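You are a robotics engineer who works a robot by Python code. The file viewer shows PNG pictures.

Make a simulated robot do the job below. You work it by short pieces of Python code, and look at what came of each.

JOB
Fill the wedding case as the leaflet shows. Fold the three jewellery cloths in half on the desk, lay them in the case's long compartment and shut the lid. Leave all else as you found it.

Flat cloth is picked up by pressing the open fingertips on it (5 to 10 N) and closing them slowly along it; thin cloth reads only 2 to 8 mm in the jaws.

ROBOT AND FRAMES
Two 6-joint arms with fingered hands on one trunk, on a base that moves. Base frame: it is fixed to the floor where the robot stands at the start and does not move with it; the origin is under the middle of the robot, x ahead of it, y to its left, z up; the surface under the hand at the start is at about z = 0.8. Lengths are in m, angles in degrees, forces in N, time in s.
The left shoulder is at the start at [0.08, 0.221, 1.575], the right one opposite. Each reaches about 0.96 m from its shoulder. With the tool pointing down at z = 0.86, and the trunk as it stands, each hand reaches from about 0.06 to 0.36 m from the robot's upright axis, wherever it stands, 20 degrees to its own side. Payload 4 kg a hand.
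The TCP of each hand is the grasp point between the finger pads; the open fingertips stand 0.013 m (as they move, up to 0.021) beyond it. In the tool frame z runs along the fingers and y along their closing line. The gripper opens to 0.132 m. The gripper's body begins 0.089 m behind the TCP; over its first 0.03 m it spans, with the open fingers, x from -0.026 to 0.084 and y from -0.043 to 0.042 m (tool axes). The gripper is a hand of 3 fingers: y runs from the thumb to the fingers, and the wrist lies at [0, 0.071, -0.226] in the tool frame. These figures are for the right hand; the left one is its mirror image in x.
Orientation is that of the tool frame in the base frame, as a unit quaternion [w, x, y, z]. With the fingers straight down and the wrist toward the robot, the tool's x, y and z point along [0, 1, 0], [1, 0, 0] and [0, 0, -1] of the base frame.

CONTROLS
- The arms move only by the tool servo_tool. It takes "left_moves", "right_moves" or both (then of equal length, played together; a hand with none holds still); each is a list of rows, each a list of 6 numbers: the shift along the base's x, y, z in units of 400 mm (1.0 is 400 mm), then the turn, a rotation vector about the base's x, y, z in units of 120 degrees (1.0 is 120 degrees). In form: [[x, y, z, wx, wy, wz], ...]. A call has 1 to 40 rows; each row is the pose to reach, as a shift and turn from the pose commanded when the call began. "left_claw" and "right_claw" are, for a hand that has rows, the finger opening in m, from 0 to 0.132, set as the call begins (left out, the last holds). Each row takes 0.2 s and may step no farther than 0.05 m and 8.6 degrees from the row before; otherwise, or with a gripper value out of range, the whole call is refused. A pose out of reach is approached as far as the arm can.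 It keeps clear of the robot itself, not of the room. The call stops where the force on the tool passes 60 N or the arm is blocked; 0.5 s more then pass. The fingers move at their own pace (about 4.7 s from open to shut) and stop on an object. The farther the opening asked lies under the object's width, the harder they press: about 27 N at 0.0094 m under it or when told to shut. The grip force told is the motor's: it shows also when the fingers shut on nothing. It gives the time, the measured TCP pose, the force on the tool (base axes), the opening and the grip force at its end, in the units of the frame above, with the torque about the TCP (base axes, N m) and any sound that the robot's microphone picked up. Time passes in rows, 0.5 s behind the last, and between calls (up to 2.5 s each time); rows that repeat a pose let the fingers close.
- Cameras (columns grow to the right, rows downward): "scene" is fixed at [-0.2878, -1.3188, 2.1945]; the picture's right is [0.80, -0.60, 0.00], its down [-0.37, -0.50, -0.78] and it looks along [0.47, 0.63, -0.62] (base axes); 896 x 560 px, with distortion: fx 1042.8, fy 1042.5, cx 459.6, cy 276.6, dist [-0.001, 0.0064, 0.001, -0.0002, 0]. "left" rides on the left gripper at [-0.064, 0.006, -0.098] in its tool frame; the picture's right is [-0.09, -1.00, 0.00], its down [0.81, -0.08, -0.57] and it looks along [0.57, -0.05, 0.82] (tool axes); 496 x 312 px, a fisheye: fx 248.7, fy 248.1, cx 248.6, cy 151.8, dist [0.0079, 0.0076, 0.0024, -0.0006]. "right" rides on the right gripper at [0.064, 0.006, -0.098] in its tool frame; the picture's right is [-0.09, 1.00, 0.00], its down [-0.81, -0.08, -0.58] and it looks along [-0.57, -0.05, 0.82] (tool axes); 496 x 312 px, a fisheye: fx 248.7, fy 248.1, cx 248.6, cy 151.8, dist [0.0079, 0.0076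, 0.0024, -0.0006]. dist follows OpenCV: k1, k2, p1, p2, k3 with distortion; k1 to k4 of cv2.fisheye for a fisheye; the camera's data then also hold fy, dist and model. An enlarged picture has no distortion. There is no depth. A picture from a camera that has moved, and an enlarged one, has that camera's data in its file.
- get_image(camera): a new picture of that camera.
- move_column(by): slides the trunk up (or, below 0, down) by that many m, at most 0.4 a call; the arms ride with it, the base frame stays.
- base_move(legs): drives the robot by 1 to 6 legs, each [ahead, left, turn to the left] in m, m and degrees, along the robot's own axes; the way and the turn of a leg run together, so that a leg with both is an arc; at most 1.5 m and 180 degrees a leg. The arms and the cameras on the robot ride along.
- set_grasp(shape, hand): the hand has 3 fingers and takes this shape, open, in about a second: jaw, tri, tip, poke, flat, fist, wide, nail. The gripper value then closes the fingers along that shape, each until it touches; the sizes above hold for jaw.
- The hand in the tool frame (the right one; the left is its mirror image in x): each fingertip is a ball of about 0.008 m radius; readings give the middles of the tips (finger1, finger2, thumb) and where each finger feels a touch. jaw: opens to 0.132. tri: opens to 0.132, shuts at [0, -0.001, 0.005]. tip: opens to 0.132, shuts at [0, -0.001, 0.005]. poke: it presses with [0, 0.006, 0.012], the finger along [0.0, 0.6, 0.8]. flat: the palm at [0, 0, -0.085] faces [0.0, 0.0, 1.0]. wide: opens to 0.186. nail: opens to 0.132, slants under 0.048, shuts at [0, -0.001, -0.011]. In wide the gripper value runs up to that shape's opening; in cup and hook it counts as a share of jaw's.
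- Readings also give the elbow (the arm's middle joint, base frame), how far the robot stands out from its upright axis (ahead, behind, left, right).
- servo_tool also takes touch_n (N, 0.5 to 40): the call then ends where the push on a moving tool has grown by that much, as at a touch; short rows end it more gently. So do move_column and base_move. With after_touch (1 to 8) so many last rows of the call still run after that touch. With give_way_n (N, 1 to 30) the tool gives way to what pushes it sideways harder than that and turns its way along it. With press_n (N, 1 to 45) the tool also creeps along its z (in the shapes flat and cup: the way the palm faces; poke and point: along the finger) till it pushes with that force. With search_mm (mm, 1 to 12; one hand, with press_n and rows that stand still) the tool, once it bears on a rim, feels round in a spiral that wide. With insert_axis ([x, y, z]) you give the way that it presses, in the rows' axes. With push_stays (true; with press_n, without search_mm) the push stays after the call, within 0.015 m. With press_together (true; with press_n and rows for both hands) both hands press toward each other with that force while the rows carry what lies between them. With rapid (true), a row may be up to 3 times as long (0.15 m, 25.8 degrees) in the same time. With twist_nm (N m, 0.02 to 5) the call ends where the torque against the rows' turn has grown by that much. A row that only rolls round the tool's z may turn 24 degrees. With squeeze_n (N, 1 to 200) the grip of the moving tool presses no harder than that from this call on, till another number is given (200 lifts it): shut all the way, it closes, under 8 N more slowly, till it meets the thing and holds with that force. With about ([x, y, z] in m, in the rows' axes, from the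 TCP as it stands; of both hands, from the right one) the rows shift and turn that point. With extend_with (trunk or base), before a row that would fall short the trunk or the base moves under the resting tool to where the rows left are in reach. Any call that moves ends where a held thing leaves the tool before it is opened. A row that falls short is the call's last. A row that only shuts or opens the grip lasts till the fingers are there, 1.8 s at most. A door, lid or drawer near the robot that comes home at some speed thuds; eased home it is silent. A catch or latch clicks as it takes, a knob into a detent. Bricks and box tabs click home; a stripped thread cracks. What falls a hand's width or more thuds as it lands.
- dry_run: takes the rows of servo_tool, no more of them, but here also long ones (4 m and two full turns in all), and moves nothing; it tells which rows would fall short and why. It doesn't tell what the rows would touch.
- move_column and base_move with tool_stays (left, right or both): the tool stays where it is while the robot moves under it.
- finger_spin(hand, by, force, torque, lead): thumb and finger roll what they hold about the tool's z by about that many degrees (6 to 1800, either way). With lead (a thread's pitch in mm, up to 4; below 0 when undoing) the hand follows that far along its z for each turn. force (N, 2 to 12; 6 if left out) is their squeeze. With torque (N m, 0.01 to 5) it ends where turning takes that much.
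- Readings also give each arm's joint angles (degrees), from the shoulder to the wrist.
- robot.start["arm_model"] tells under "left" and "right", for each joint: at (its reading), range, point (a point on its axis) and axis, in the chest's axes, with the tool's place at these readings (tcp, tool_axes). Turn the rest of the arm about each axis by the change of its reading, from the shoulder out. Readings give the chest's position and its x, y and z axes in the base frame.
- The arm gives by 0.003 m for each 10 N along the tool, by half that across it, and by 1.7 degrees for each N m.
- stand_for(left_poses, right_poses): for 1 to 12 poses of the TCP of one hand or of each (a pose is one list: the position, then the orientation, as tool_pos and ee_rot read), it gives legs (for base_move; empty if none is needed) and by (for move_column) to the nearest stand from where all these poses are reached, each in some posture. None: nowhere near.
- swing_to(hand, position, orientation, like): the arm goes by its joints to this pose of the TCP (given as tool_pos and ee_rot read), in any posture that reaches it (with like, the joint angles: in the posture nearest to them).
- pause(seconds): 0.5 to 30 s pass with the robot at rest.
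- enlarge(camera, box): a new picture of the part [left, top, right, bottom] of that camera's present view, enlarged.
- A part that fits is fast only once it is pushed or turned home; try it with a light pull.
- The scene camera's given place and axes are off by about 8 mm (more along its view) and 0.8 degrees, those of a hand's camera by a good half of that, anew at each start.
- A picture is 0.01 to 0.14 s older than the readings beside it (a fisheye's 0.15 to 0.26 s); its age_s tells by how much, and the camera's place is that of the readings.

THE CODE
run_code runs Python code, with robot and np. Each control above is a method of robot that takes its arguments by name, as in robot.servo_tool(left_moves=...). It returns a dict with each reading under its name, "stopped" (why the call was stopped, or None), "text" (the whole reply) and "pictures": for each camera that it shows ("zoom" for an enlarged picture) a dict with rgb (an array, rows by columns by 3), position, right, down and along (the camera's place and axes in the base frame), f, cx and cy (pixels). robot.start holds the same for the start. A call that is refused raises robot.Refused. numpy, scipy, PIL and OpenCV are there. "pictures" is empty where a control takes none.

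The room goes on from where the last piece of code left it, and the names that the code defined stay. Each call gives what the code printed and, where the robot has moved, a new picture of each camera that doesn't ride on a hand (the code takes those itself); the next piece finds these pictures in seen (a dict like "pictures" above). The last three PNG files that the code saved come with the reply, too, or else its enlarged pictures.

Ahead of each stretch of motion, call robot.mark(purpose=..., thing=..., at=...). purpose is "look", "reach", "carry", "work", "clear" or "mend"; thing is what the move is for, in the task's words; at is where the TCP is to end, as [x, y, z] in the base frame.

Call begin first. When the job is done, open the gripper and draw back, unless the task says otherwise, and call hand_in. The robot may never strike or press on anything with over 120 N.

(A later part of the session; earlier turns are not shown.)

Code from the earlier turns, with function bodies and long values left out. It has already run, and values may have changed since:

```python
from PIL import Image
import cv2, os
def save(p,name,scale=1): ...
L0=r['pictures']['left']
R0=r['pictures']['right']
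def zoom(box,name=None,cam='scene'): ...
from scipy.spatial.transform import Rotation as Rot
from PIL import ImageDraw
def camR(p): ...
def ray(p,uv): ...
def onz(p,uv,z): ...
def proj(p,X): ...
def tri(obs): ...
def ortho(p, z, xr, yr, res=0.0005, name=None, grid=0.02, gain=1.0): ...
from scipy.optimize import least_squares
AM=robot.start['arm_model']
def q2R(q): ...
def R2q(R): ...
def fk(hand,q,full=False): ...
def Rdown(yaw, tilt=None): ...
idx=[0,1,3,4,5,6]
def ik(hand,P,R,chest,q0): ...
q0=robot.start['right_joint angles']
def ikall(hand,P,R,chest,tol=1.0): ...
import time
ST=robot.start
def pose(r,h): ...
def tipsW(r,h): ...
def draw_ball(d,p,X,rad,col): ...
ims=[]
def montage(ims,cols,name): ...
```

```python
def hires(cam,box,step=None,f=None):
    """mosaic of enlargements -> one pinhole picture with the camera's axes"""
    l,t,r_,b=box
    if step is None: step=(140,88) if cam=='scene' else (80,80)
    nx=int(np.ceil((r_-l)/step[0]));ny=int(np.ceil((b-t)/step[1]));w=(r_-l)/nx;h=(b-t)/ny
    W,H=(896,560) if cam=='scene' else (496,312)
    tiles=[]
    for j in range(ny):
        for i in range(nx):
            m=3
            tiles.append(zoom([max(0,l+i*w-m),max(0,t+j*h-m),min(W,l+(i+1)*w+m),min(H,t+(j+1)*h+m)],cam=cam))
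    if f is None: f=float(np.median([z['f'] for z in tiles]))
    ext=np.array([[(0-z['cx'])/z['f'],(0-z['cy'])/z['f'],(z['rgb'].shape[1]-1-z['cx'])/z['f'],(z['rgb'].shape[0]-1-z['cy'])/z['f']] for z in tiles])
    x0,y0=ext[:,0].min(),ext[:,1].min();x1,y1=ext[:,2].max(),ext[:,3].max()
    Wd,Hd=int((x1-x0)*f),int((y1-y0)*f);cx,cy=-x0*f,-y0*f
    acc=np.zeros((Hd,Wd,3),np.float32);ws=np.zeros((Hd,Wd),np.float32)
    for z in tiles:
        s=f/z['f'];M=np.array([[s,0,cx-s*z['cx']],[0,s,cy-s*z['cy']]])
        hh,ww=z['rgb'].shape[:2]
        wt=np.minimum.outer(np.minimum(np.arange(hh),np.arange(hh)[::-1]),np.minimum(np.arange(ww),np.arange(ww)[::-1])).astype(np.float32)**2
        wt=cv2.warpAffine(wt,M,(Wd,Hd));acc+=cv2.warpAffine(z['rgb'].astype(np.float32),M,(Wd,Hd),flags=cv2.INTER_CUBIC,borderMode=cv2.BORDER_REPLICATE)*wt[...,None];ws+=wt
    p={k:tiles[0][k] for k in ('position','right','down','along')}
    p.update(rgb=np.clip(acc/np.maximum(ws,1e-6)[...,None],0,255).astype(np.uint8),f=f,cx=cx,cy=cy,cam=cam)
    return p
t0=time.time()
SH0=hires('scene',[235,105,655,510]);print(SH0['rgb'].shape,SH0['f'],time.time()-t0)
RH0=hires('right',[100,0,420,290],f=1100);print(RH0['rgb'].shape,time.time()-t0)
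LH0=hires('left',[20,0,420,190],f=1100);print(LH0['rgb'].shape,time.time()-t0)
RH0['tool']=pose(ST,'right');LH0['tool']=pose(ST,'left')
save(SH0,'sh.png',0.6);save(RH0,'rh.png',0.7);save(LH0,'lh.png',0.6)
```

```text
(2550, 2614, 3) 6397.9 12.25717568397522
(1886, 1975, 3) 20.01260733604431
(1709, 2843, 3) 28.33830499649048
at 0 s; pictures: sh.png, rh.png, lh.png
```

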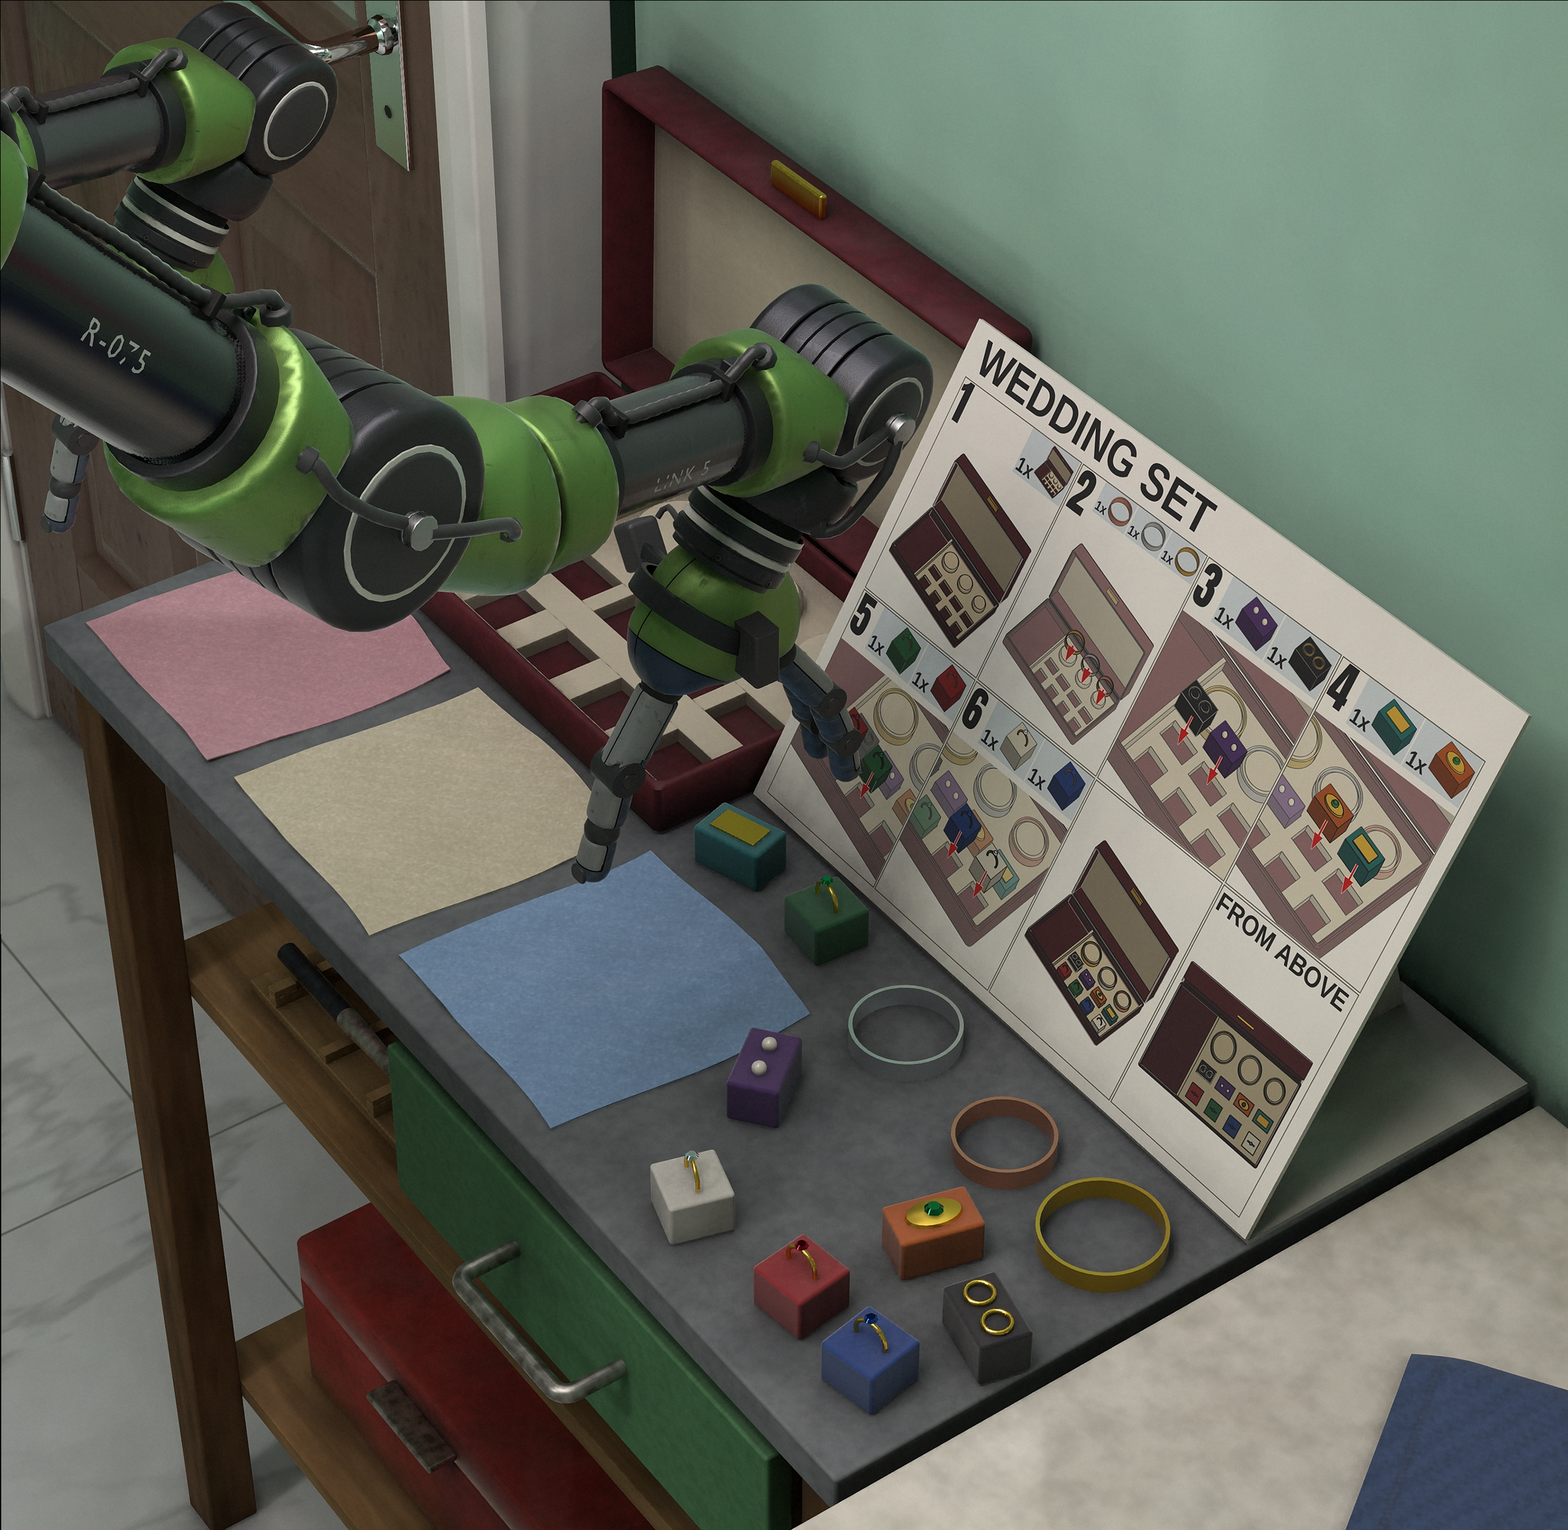

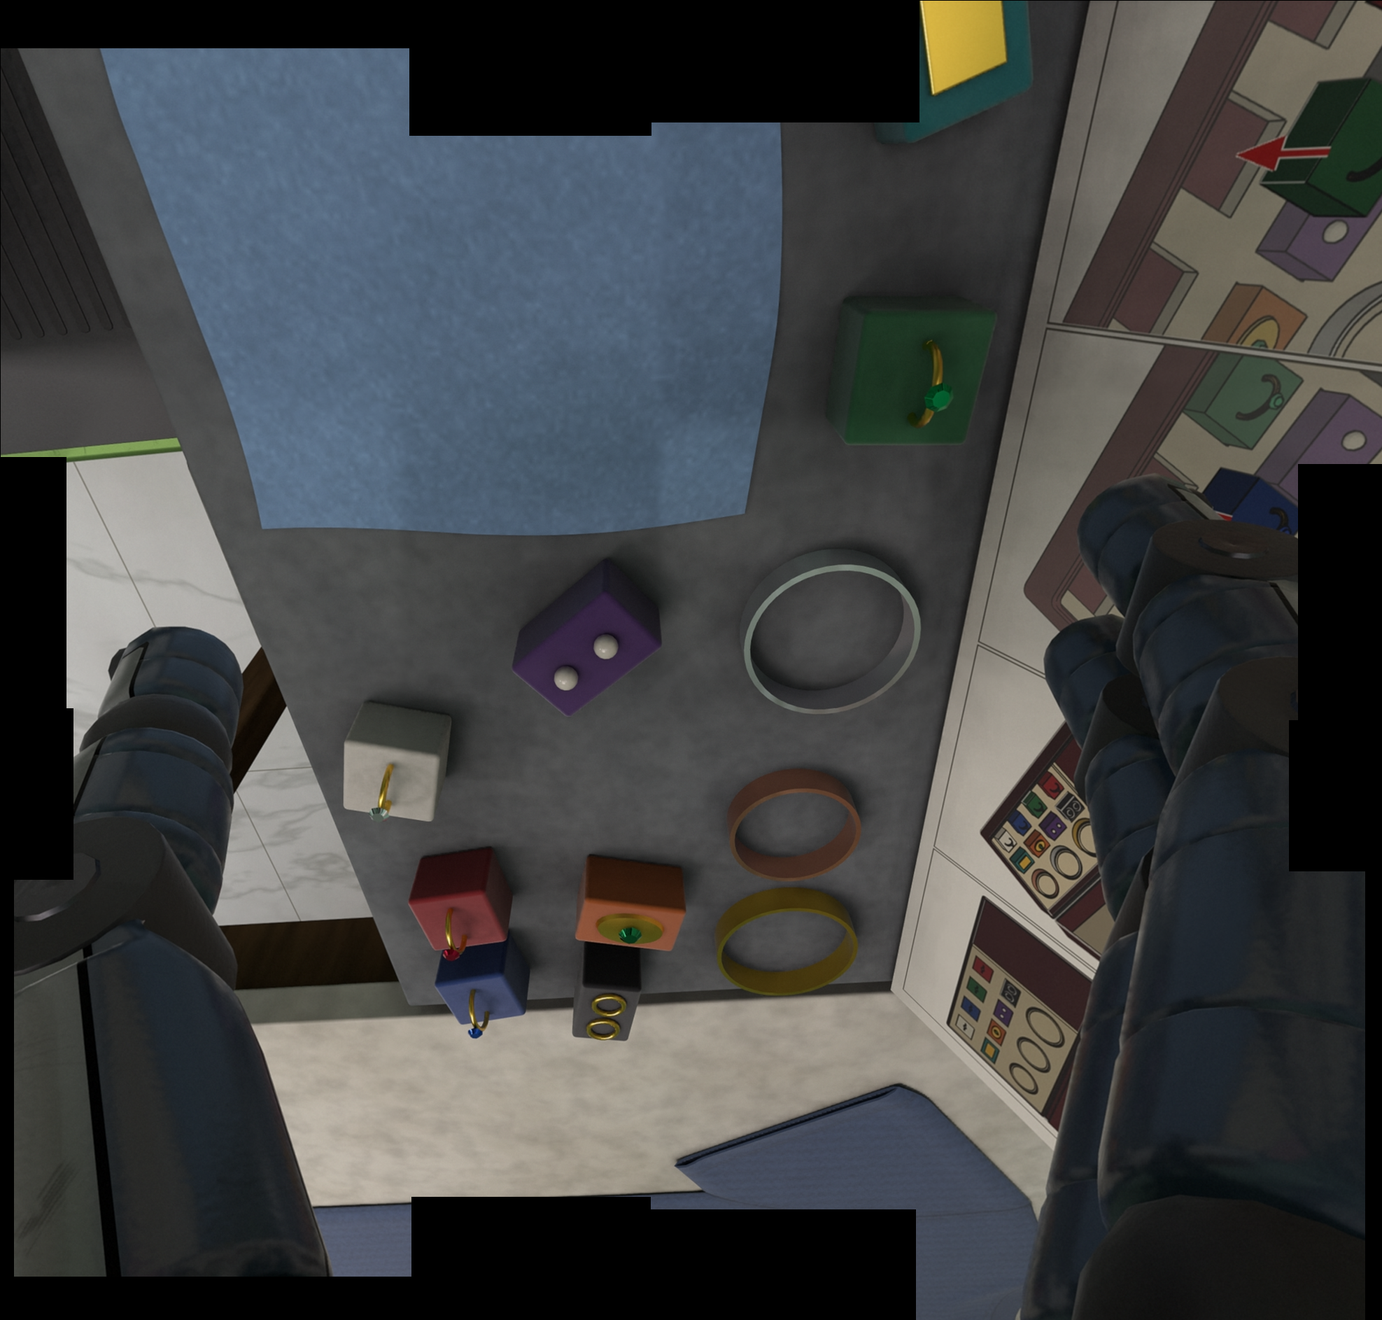

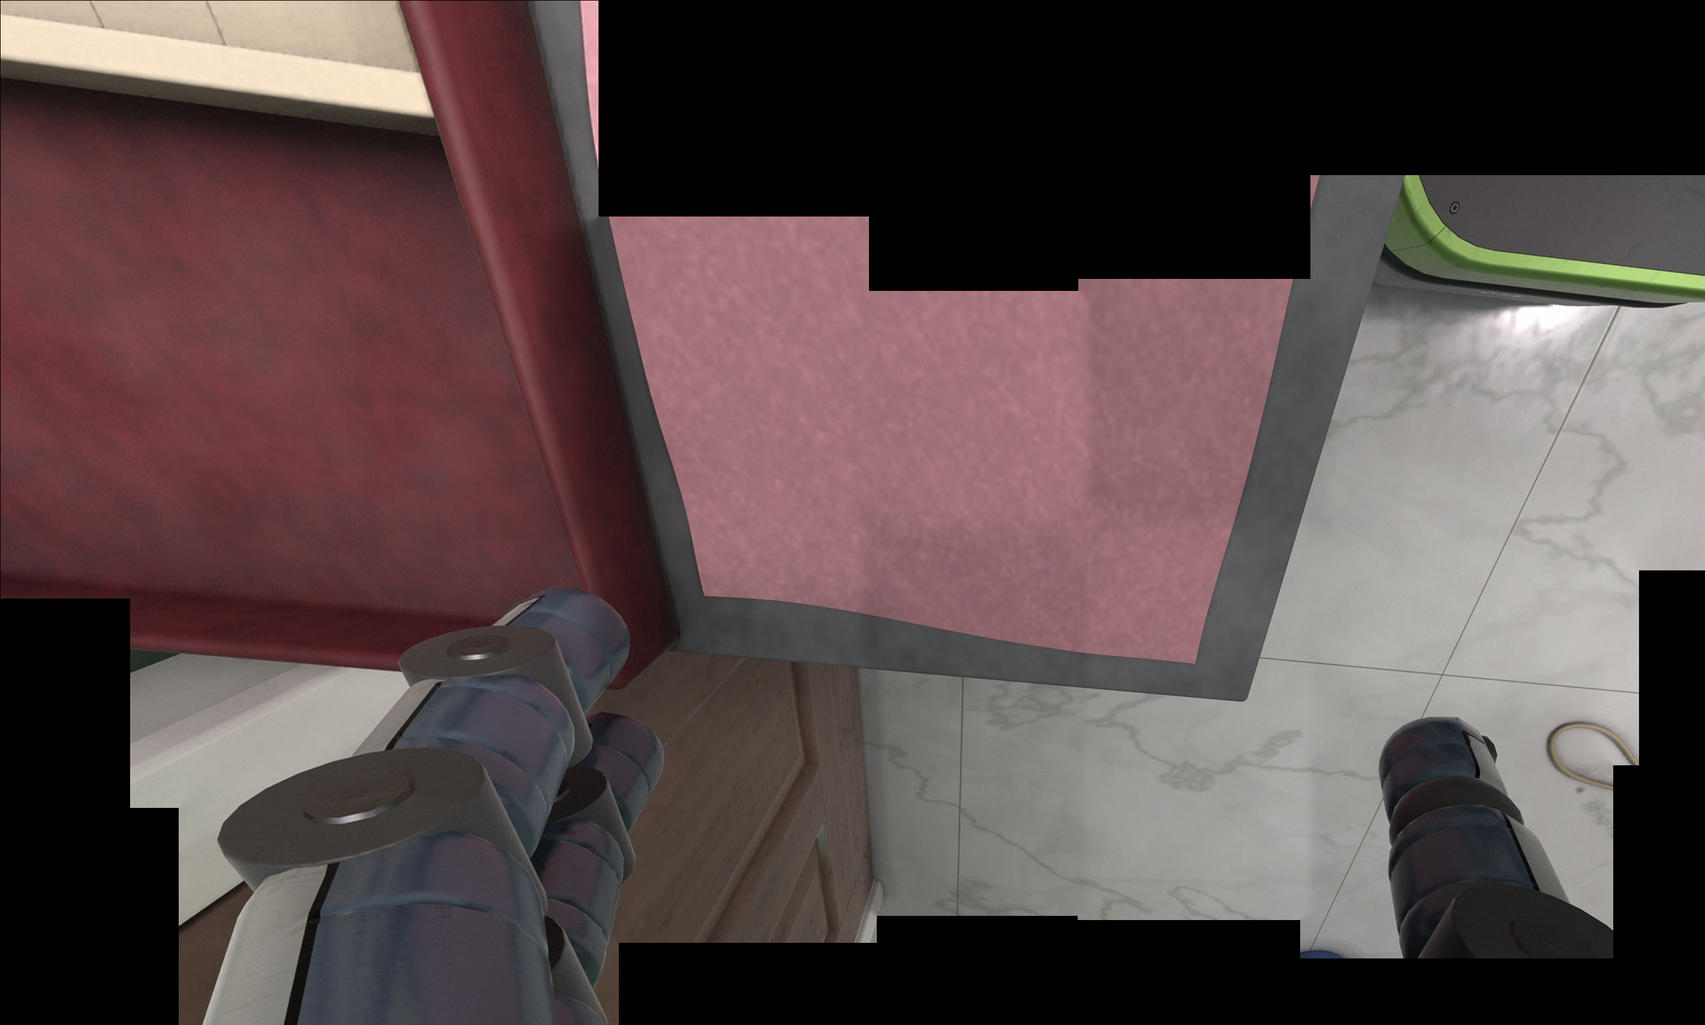

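```python
c=np.float32([[979,319],[1529,716],[1246,1240],[754,797]])/0.6
# PnP of a rectangle with unknown aspect
d=ray(SH0,c)
def f(x):
    X=d*np.r_[x][:,None];a=X[1]-X[0];b=X[2]-X[3];e=X[3]-X[0];g=X[2]-X[1]
    return np.r_[a-b,a@e,(X[2:,2].mean()+SH0['position'][2]-0.8)]
s=least_squares(f,[2,2,2,2]);X=d*s.x[:,None]+SH0['position'];print(X,np.linalg.norm(X[1]-X[0]),np.linalg.norm(X[3]-X[0]),s.fun)
Wl,Hl=np.linalg.norm(X[1]-X[0]),np.linalg.norm(X[3]-X[0]);k=4000
Hm=cv2.getPerspectiveTransform(c,np.float32([[0,0],[Wl*k,0],[Wl*k,Hl*k],[0,Hl*k]]))
LF=cv2.warpPerspective(SH0['rgb'],Hm,(int(Wl*k),int(Hl*k)),flags=cv2.INTER_CUBIC)
Image.fromarray(np.clip(LF*1.3,0,255).astype(np.uint8)).save('leaf.png')
k2=12000;T=np.array([[3,0,-0.74*Wl*k2],[0,3,-0.66*Hl*k2],[0,0,1]])
LF2=cv2.warpPerspective(SH0['rgb'],T@Hm,(int(0.26*Wl*k2),int(0.30*Hl*k2)),flags=cv2.INTER_CUBIC)
Image.fromarray(np.clip(LF2*1.5,0,255).astype(np.uint8)).save('leaf2.png')
```

```text
[[ 0.8026102   0.01190729  1.06137377]
 [ 0.80214054 -0.40156634  1.0584833 ]
 [ 0.65101965 -0.39911558  0.79856324]
 [ 0.65162439  0.01419456  0.80143687]] 0.41348399771190614 0.3006145941112988 [ 1.35083596e-04 -1.63487409e-04 -1.68343895e-05 -1.23476838e-04
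  5.43656038e-08]
at 0 s; pictures: leaf.png, leaf2.png
```

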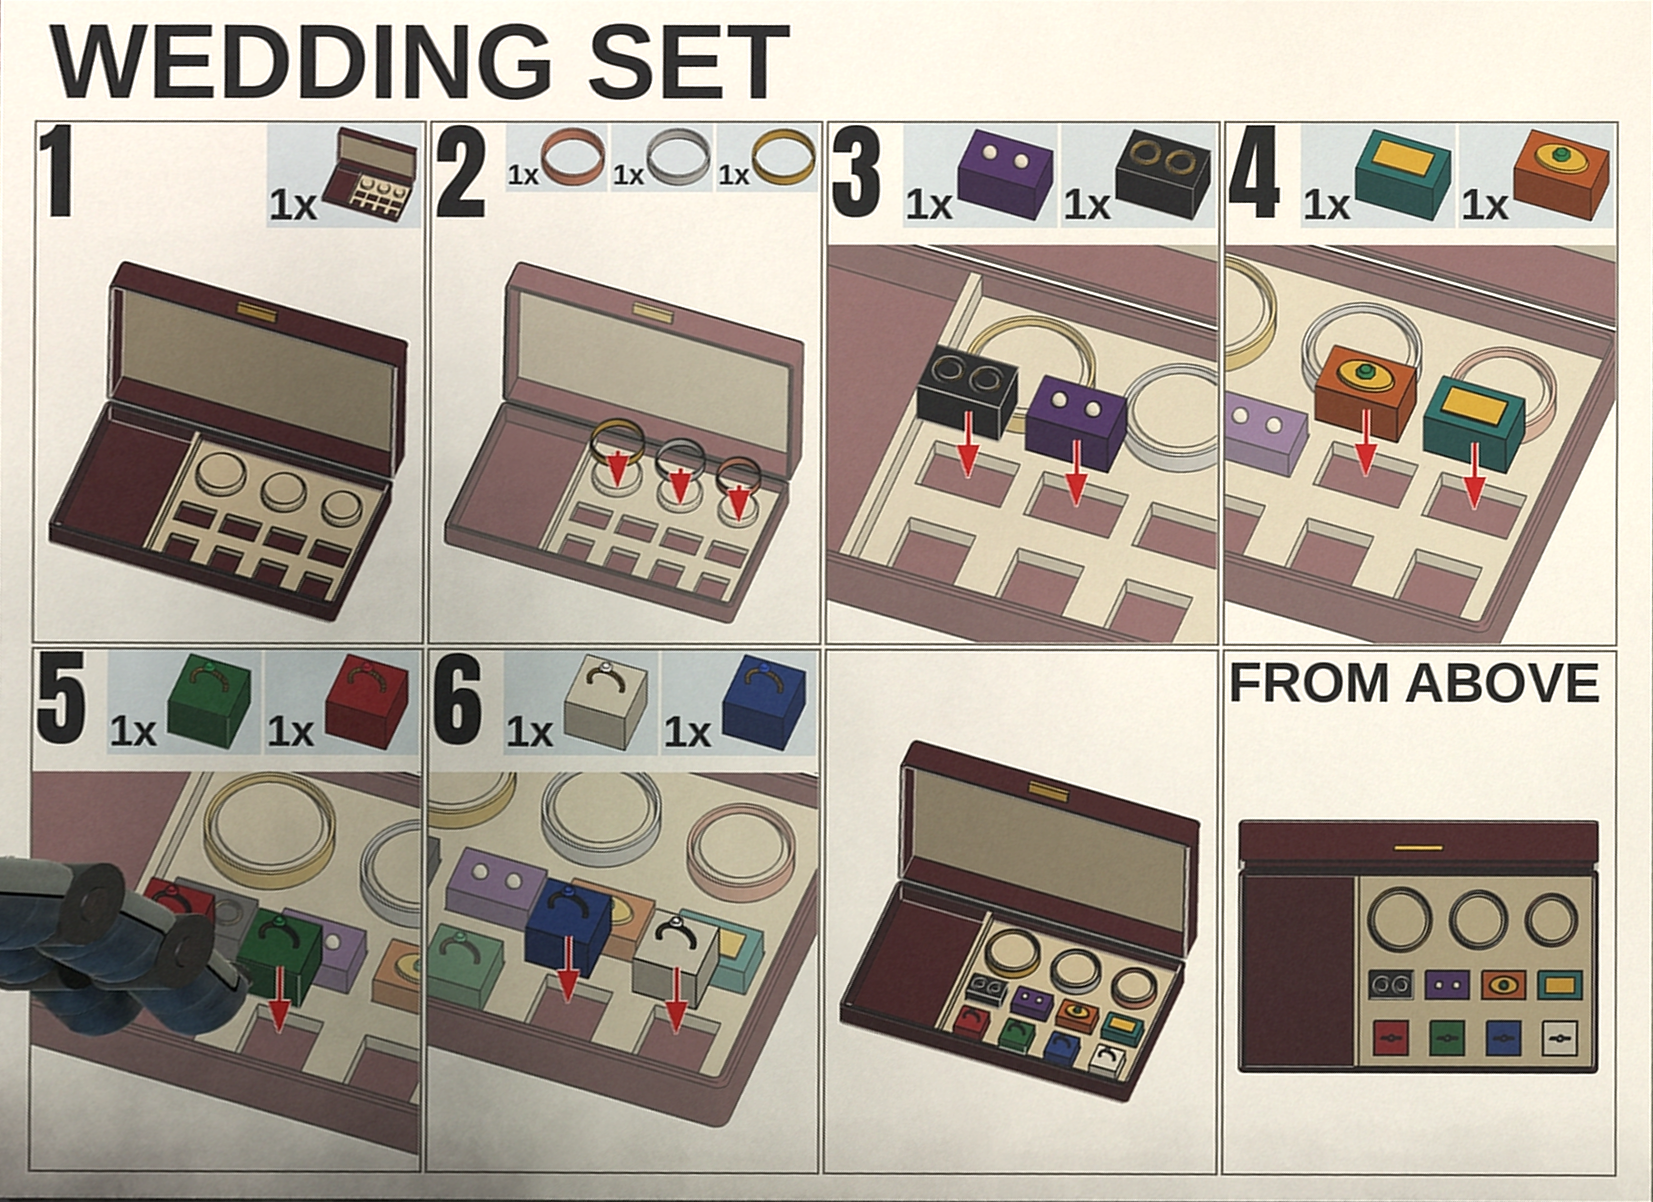

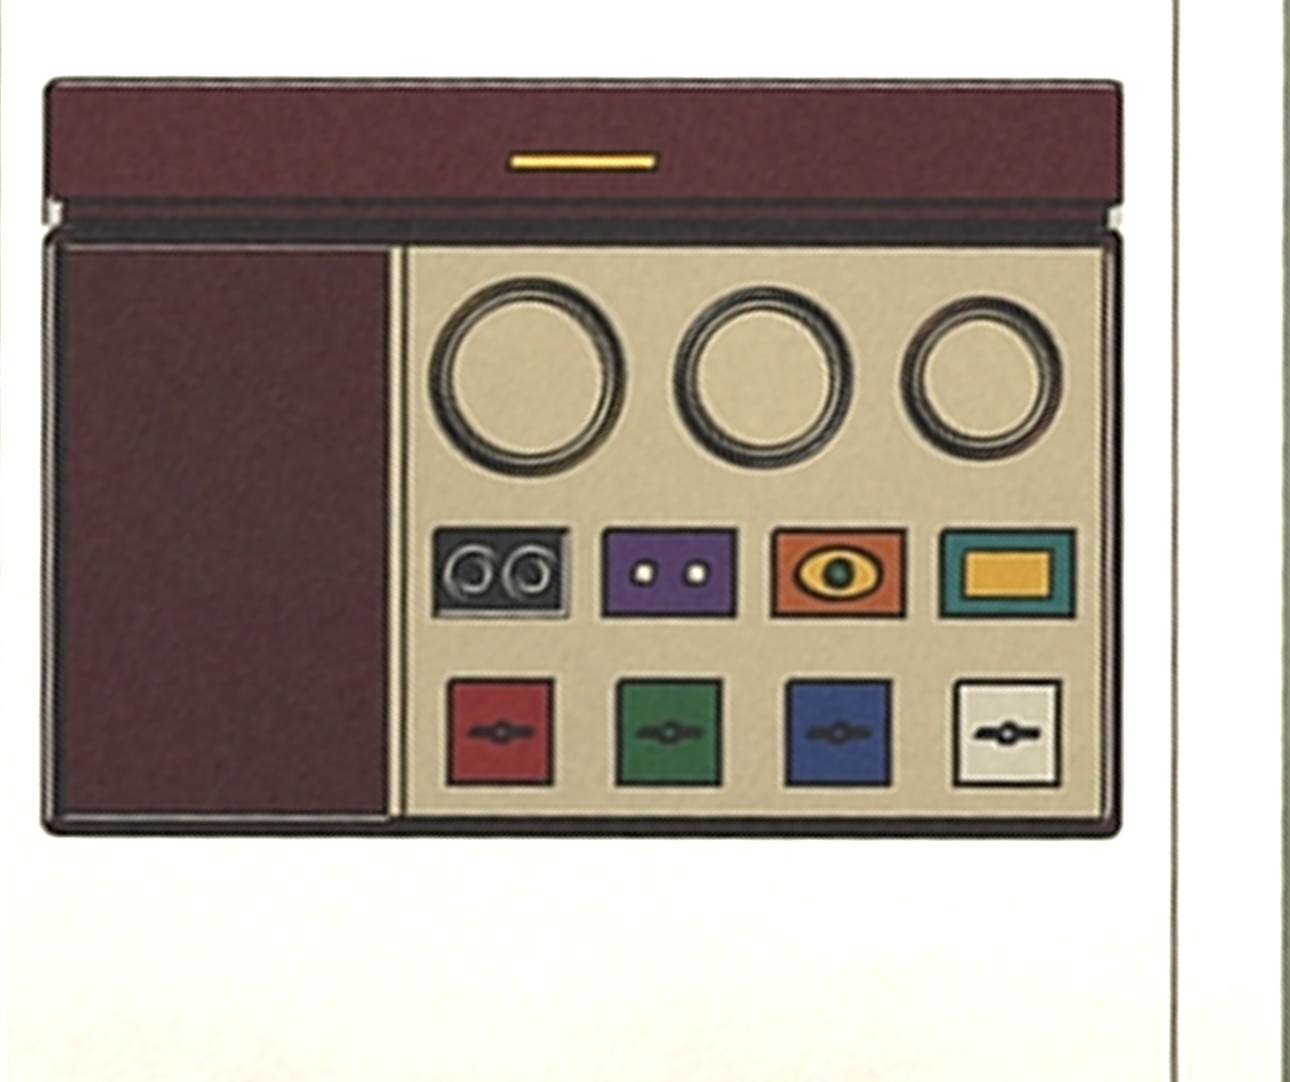

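```python
CAL={'scene':np.zeros(6),'right':np.zeros(6),'left':np.zeros(6)}   # shift (m) and turn (rad) in the camera's own axes
def cal(p,c=None):
    c=CAL[p['cam']] if c is None else c
    R=camR(p);q=dict(p);q['position']=np.array(p['position'])+c[:3]@R
    R2=Rot.from_rotvec(c[3:]).as_matrix().T@R;q['right'],q['down'],q['along']=R2;return q
OBS={}
def ob(name,p,uv,s=1.0,sig=1.5): OBS.setdefault(name,[]).append((p,(np.array(uv,float)+0.5)/s-0.5,sig))
for n,a,b in [('bl_fr',(553,1127),(262,528)),('bl_br',(809,1014),(745,513)),('pearl1',(769,1043),(605,646)),('pearl2',(759,1067),(566,678)),
  ('st_g',(827,880),(938,398)),('st_w',(691,1156),(379,813)),('st_r',(801,1245),(451,953)),('st_b',(870,1317),(475,1032)),('st_o',(933,1208),(630,934)),
  ('hoop1',(980,1292),(608,1005)),('hoop2',(997,1321),(603,1029)),('teal_fr',(748,846),(933,95)),('teal_br',(770,829),(1007,62)),('leaf_c',(1241,1226),(903,990)),
  ('leaf_m',(1112,1100),(935,848)),('leaf_m2',(990,989),(979,644))]:
    ob(n,SH0,a,0.6,2);ob(n,RH0,b,0.7,2)
ob('pk_fl',SH0,(87,623),0.6,2);ob('pk_fl',LH0,(1196,663),0.6,2)
ob('dk_fl',SH0,(43,629),0.6,3);ob('dk_fl',LH0,(1246,701),0.6,3)
# fingertips as known points
FIX=[]
def crop(p,uv,half=60,k=3,marks=(),gain=1.3,balls=()):
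    u,v=int(round(uv[0])),int(round(uv[1]))
    I=Image.fromarray(np.clip(p['rgb'][max(0,v-half):v+half,max(0,u-half):u+half]*gain,0,255).astype(np.uint8)) if (u>=half and v>=half) else Image.fromarray(np.clip(p['rgb']*gain,0,255).astype(np.uint8)).crop((u-half,v-half,u+half,v+half))
    I=I.resize((I.width*k,I.height*k),Image.BICUBIC);d=ImageDraw.Draw(I)
    for m in marks:
        x,y=(m[0]-u+half+.5)*k-.5,(m[1]-v+half+.5)*k-.5;d.line([(x-8,y),(x+8,y)],fill=(255,255,0));d.line([(x,y-8),(x,y+8)],fill=(255,255,0))
    return I
SAME=[['bl_fr','bl_br','pk_fl'],['st_g','st_w','st_r','st_b'],['pearl1','pearl2'],['hoop1','hoop2'],['teal_fr','teal_br'],['leaf_c','leaf_m','leaf_m2']]
ZF={'dk_fl':(0.8,0.004)}
def BA(verbose=True):
    names=[n for n in OBS if len(OBS[n])>1];cams=['scene','right','left']
    X0=np.array([tri([(cal(p),uv) for p,uv,s in OBS[n]])[0] for n in names])
    lite={}
    def f(x):
        C={c:x[6*i:6*i+6] for i,c in enumerate(cams)};X=x[18:].reshape(-1,3);res=[];cache={}
        def g(p):
            if id(p) not in cache: cache[id(p)]=cal(p,C[p['cam']])
            return cache[id(p)]
        for n,Xi in zip(names,X):
            for p,uv,s in OBS[n]: res+=list((proj(g(p),Xi)[0]-uv)/s)
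            if n in ZF: res.append((Xi[2]-ZF[n][0])/ZF[n][1])
        for p,uv,Xk,s in FIX: res+=list((proj(g(p),Xk)[0]-uv)/s)
        for grp in SAME:
            zz=np.array([X[names.index(n)][2] for n in grp if n in names]);res+=list((zz-zz.mean())/0.0003)
        res+=list(C['scene']/np.r_[.005,.005,.010,[np.radians(.5)]*3])
        for h in('right','left'): res+=list(C[h]/np.r_[.003,.003,.005,[np.radians(.3)]*3])
        return np.array(res)
    s=least_squares(f,np.r_[np.concatenate([CAL[c] for c in cams]),X0.ravel()],x_scale=1e-3,loss='soft_l1',f_scale=2)
    for i,c in enumerate(cams): CAL[c]=s.x[6*i:6*i+6]
    PT={n:X for n,X in zip(names,s.x[18:].reshape(-1,3))}
    cov=np.linalg.inv(s.jac.T@s.jac);sd=np.sqrt(np.diag(cov))
    for i,c in enumerate(cams): print(c,np.round(CAL[c][:3]*1000,1),np.round(np.degrees(CAL[c][3:]),2),'sd',np.round(sd[6*i:6*i+3]*1000,1),np.round(np.degrees(sd[6*i+3:6*i+6]),2))
    if verbose:
        for n in names: print(n,np.round(PT[n],4),[np.round(proj(cal(p),PT[n])[0]-uv,1).tolist() for p,uv,_ in OBS[n]])
        for p,uv,Xk,s_ in FIX: print('fix',p['cam'],np.round(proj(cal(p),Xk)[0]-uv,1))
    return PT
PT=BA()
ims=[]
for h in ('right','left'):
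    T=tipsW(ST,h);uv=proj(cal(SH0),T);print(uv)
    for u in (uv[2],uv[0]): ims.append(crop(SH0,u,80,3,marks=uv))
montage(ims,2,'m.png')
```

```text
scene [-0.3 -2.2  3. ] [ 0.42  0.26 -0.26] sd [4.6 4.7 9.5] [0.14 0.14 0.26]
right [1.1 0.9 0.7] [-0.16  0.24  0.27] sd [2.4 2.6 2.9] [0.22 0.27 0.2 ]
left [ 1.4  0.9 -0.9] [-0.03  0.06  0.02] sd [2.6 2.7 4.7] [0.29 0.29 0.3 ]
bl_fr [ 0.4406 -0.119   0.8003] [[-1.7, 1.0], [1.4, -0.2]]
bl_br [ 0.5968 -0.1285  0.8001] [[0.9, -2.3], [-1.1, 0.5]]
pearl1 [ 0.5491 -0.1576  0.8275] [[-0.7, 0.4], [0.6, 0.1]]
pearl2 [ 0.535  -0.1687  0.8274] [[-0.1, -0.1], [0.1, 0.1]]
st_g [ 0.6391 -0.086   0.8406] [[-1.8, 0.6], [0.9, 0.5]]
st_w [ 0.464  -0.2104  0.8406] [[0.9, -0.6], [-0.9, 0.1]]
st_r [ 0.4719 -0.2903  0.8406] [[0.2, -0.3], [-0.3, 0.1]]
st_b [ 0.4704 -0.3469  0.8407] [[0.3, 0.6], [0.0, -1.1]]
st_o [ 0.5446 -0.3002  0.829 ] [[0.1, -0.1], [-0.1, -0.1]]
hoop1 [ 0.53   -0.355   0.8264] [[-0.9, 0.4], [1.1, 0.5]]
hoop2 [ 0.5253 -0.3742  0.8264] [[-0.1, 0.1], [0.1, 0.0]]
teal_fr [ 0.6337 -0.0256  0.8266] [[5.9, -2.5], [-1.8, -0.5]]
teal_br [ 0.6489 -0.0215  0.8267] [[-0.7, 1.1], [0.4, -0.0]]
leaf_c [ 0.6731 -0.3838  0.8092] [[1.4, -5.8], [-3.7, 1.7]]
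leaf_m [ 0.6759 -0.2809  0.8095] [[-0.4, 1.7], [0.9, -0.7]]
leaf_m2 [ 0.6769 -0.1798  0.8095] [[-1.0, 3.6], [1.4, -0.5]]
pk_fl [0.4513 0.3975 0.8002] [[-0.0, 0.1], [-0.0, 0.0]]
dk_fl [0.4294 0.4117 0.7972] [[0.6, -0.4], [0.4, 0.1]]
[[1349.17688851 1240.80539968]
 [1395.26301655 1281.70438286]
 [ 974.04703517 1446.68895621]]
[[483.9905019  738.24632713]
 [450.8840593  706.88991333]
 [ 90.43598318 864.40451188]]
at 0 s; pictures: m.png
```

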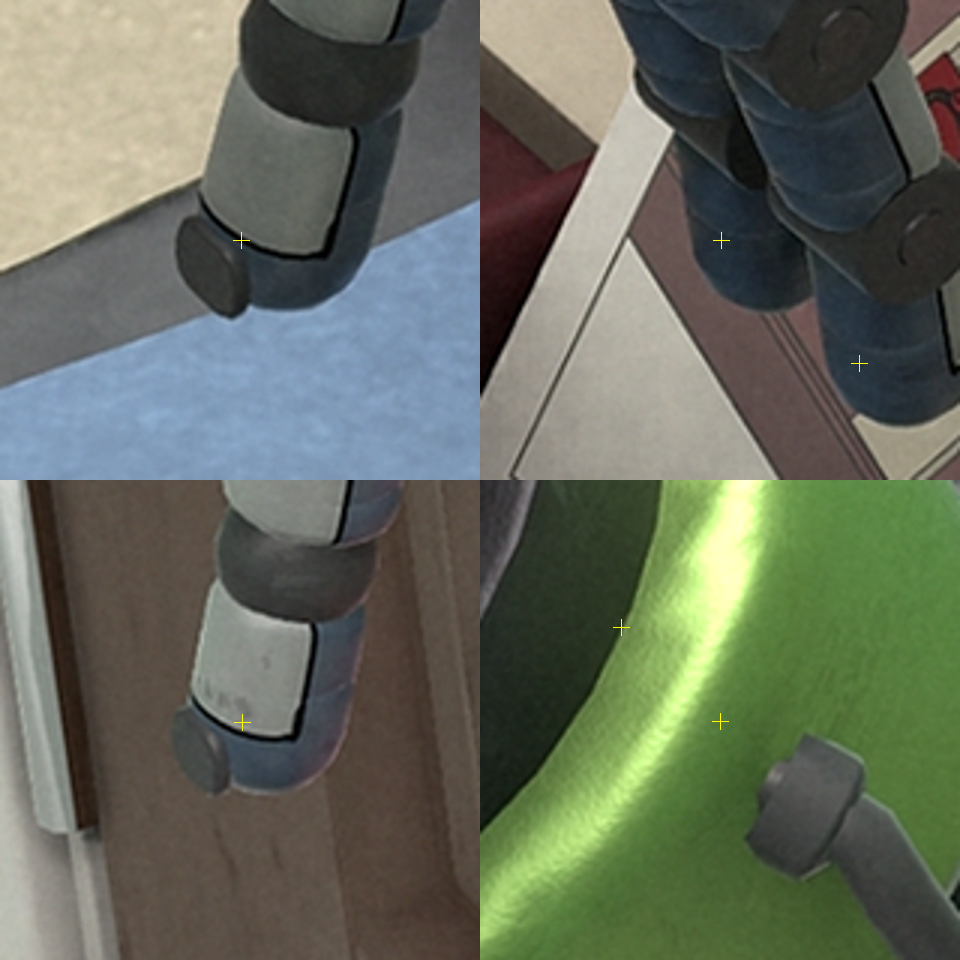

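```python
TR=tipsW(ST,'right');TL=tipsW(ST,'left')
u=proj(cal(SH0),TR);FIX+= [(SH0,u[2]+[12.3,1.7],TR[2],3),(SH0,u[0]+[11,3],TR[0],3)]
u=proj(cal(SH0),TL);FIX+= [(SH0,u[2]+[11.7,2],TL[2],3)]
u=proj(RH0,TR);k=1100/660
FIX+=[(RH0,u[0]+np.array([17,1])*k,TR[0],8),(RH0,u[1]+np.array([19,-7])*k,TR[1],8),(RH0,u[2]+np.array([12.5,-5])*k,TR[2],8)]
u=proj(LH0,TL)
FIX+=[(LH0,u[0]+np.array([-54,0])*k,TL[0],8),(LH0,u[1]+np.array([-46,-1])*k,TL[1],8),(LH0,u[2]+np.array([-16,-13])*k,TL[2],8)]
PT=BA()
def show(p,box,k=1.0,name='c.png',gain=1.3,grid=100,lines=(),pts=()):
    l,t,r_,b=[int(v) for v in box]
    I=Image.fromarray(np.clip(p['rgb']*gain,0,255).astype(np.uint8)).crop((l,t,r_,b));I=I.resize((int(I.width*k),int(I.height*k)),Image.BICUBIC)
    d=ImageDraw.Draw(I,'RGBA');pc=cal(p)
    T=lambda uv:[((a-l+.5)*k-.5,(b_-t+.5)*k-.5) for a,b_ in uv]
    for L in lines: d.line(T(proj(pc,L)),fill=(0,255,255,200))
    for X in pts:
        (x,y),=T(proj(pc,X));d.line([(x-6,y),(x+6,y)],fill=(255,255,0));d.line([(x,y-6),(x,y+6)],fill=(255,255,0))
    if name: I.save(name)
    return I
show(SH0,(650,800,1450,1450),2,'c.png',gain=1.6)
```

```text
scene [-1.  -3.5  7.2] [ 0.37  0.16 -0.16] sd [3.9 4.5 5.7] [0.13 0.11 0.12]
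right [-3.1  0.2  0.2] [-0.23  0.25  0.24] sd [0.9 0.7 0.7] [0.22 0.23 0.15]
left [5.3 0.6 4. ] [-0.17  0.14  0.54] sd [1.  0.8 0.8] [0.29 0.3  0.31]
bl_fr [ 0.4371 -0.1175  0.8019] [[-0.9, 1.2], [0.9, -0.5]]
bl_br [ 0.5925 -0.127   0.8016] [[0.7, -2.3], [-0.9, 0.5]]
pearl1 [ 0.5451 -0.1559  0.8288] [[-0.9, 0.4], [0.7, 0.2]]
pearl2 [ 0.531  -0.1669  0.8288] [[-0.2, -0.1], [0.1, 0.2]]
st_g [ 0.6345 -0.0846  0.8419] [[-2.5, 1.1], [1.2, 0.5]]
st_w [ 0.4604 -0.2085  0.8418] [[1.0, -0.5], [-0.9, 0.0]]
st_r [ 0.4683 -0.2881  0.8419] [[0.2, -0.3], [-0.3, 0.2]]
st_b [ 0.4668 -0.3445  0.842 ] [[0.2, 0.6], [0.1, -1.0]]
st_o [ 0.5407 -0.298   0.8302] [[-0.0, 0.0], [0.0, 0.0]]
hoop1 [ 0.5261 -0.3527  0.8277] [[-1.0, 0.4], [1.2, 0.5]]
hoop2 [ 0.5214 -0.3719  0.8277] [[-0.1, 0.1], [0.2, 0.0]]
teal_fr [ 0.629  -0.0246  0.8283] [[5.2, -2.3], [-1.7, -0.5]]
teal_br [ 0.644  -0.0205  0.8284] [[-1.3, 1.4], [0.7, 0.1]]
leaf_c [ 0.6687 -0.3816  0.8103] [[1.4, -5.8], [-3.8, 1.7]]
leaf_m [ 0.6714 -0.2789  0.8106] [[-0.5, 1.8], [1.1, -0.6]]
leaf_m2 [ 0.6723 -0.1781  0.8107] [[-1.2, 4.1], [1.6, -0.4]]
pk_fl [0.4478 0.3982 0.8018] [[0.5, 0.3], [0.2, 0.3]]
dk_fl [0.4262 0.4126 0.7982] [[1.5, 0.5], [0.6, 0.8]]
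fix scene [ 0.5 -0.6]
fix scene [ 2.1 -3.2]
fix scene [-1.5 -1. ]
fix right [ -3.1 -11.5]
fix right [-9.5  2.4]
fix right [-1.1  4.6]
fix left [  0.8 -11. ]
fix left [ 1.5 -1.1]
fix left [-3.2  7.1]
at 0 s; pictures: c.png
```

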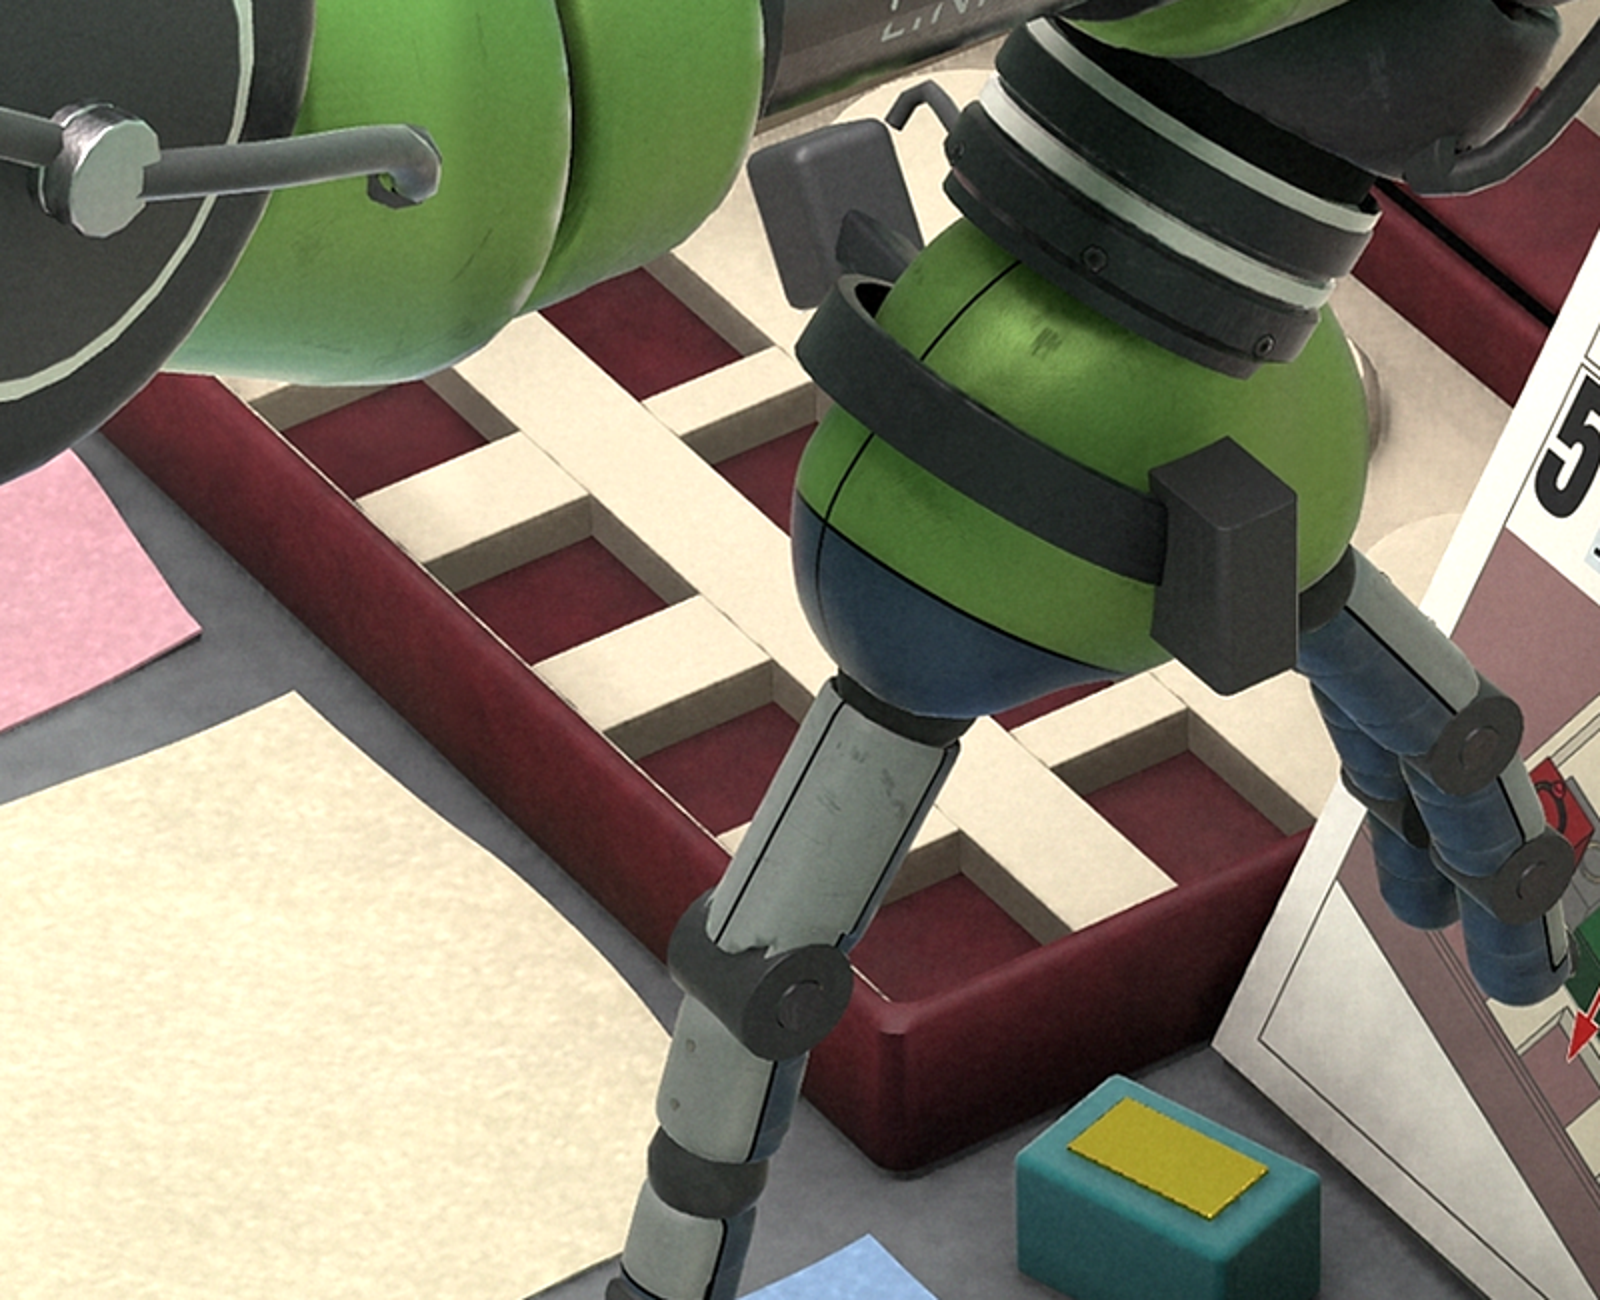

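```python
S=cal(SH0);ZD=0.8003
cv=lambda u,v:(650+(u+.5)/2-.5,800+(v+.5)/2-.5)
def height(p,X,uv):
    zs=np.linspace(X[2]-0.05,X[2]+0.3,3501);e=np.linalg.norm(proj(p,np.c_[np.full_like(zs,X[0]),np.full_like(zs,X[1]),zs])-uv,axis=1);return zs[e.argmin()],e.min()
B=onz(S,cv(895,1178),ZD)[0];print('corner',B,height(S,B,cv(893,1015)))
for z in (0.804,0.806):
    B=onz(S,cv(592,537),z)[0];zt=height(S,B,cv(588,494));print(B,zt)
    for n,uv in dict(g_bl=(588,494),g_br=(698,595),b_bl=(772,661),w_bl=(960,831),r_br=(522,432),t_bl=(1186,707),t_fl=(1052,767),k_br=(744,357),p_fl=(678,436),r_fl=(250,402)).items(): print(' ',n,np.round(onz(S,cv(*uv),zt[0])[0],4))
B=onz(S,cv(1225,1336),ZD)[0];print('teal',B,height(S,B,cv(1225,1250)))
# lid: far left upper corners; hinge
sv=lambda u,v:((u+.5)/0.6-.5,(v+.5)/0.6-.5)
def ony(p,uv,y):
    d=ray(p,uv)[0];o=np.array(p['position']);return o+d*(y-o[1])/d[1]
for n,uv in dict(lid_rim_top=(604,84),lid_back_top=(660,67),lid_rim_bot=(604,366),case_back_left=(603,374)).items(): print(n,ony(S,sv(*uv),0.405))
print('lid right', ony(S,sv(1030,330),0.04))
for n,uv,z in [('silver',(906,1024),.815),('copper',(1004,1134),.815),('gold',(1103,1227),.815)]:
    print(n,onz(S,sv(*uv),z))
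show(SH0,(900,50,1800,1000),1.2,'c.png',gain=1.6)
show(SH0,(1000,1300,2050,2400),1.3,'c2.png',gain=1.4)
```

```text
corner [0.61190785 0.04056011 0.8003    ] (np.float64(0.8358), np.float64(1.7656620222225192))
[0.66557825 0.2118223  0.804     ] (np.float64(0.8137), np.float64(0.7980225784461664))
  g_bl [0.6653 0.2119 0.8137]
  g_br [0.6646 0.1764 0.8137]
  b_bl [0.6645 0.1533 0.8137]
  w_bl [0.6639 0.0956 0.8137]
  r_br [0.6658 0.2339 0.8137]
  t_bl [0.7148 0.1001 0.8137]
  t_fl [0.6866 0.1004 0.8137]
  k_br [0.71   0.2288 0.8137]
  p_fl [0.6874 0.2165 0.8137]
  r_fl [0.6318 0.2701 0.8137]
[0.66421095 0.20962797 0.806     ] (np.float64(0.8157), np.float64(0.7996475015936376))
  g_bl [0.6639 0.2097 0.8157]
  g_br [0.6633 0.1742 0.8157]
  b_bl [0.6632 0.1512 0.8157]
  w_bl [0.6626 0.0935 0.8157]
  r_br [0.6645 0.2317 0.8157]
  t_bl [0.7133 0.0981 0.8157]
  t_fl [0.6852 0.0984 0.8157]
  k_br [0.7085 0.2265 0.8157]
  p_fl [0.686  0.2142 0.8157]
  r_fl [0.6305 0.2678 0.8157]
teal [ 0.63275354 -0.02445354  0.8003    ] (np.float64(0.8190999999999999), np.float64(0.5863675254955947))
lid_rim_top [0.83179679 0.405      1.03332371]
lid_back_top [0.87296522 0.405      1.03125619]
lid_rim_bot [0.82365443 0.405      0.83189596]
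case_back_left [0.82265456 0.405      0.82617938]
lid right [0.86714124 0.04       1.03416325]
silver [[ 0.61913261 -0.1751905   0.815     ]]
copper [[ 0.60984919 -0.26784476  0.815     ]]
gold [[ 0.60878961 -0.3464648   0.815     ]]
at 0 s; pictures: c.png, c2.png
```

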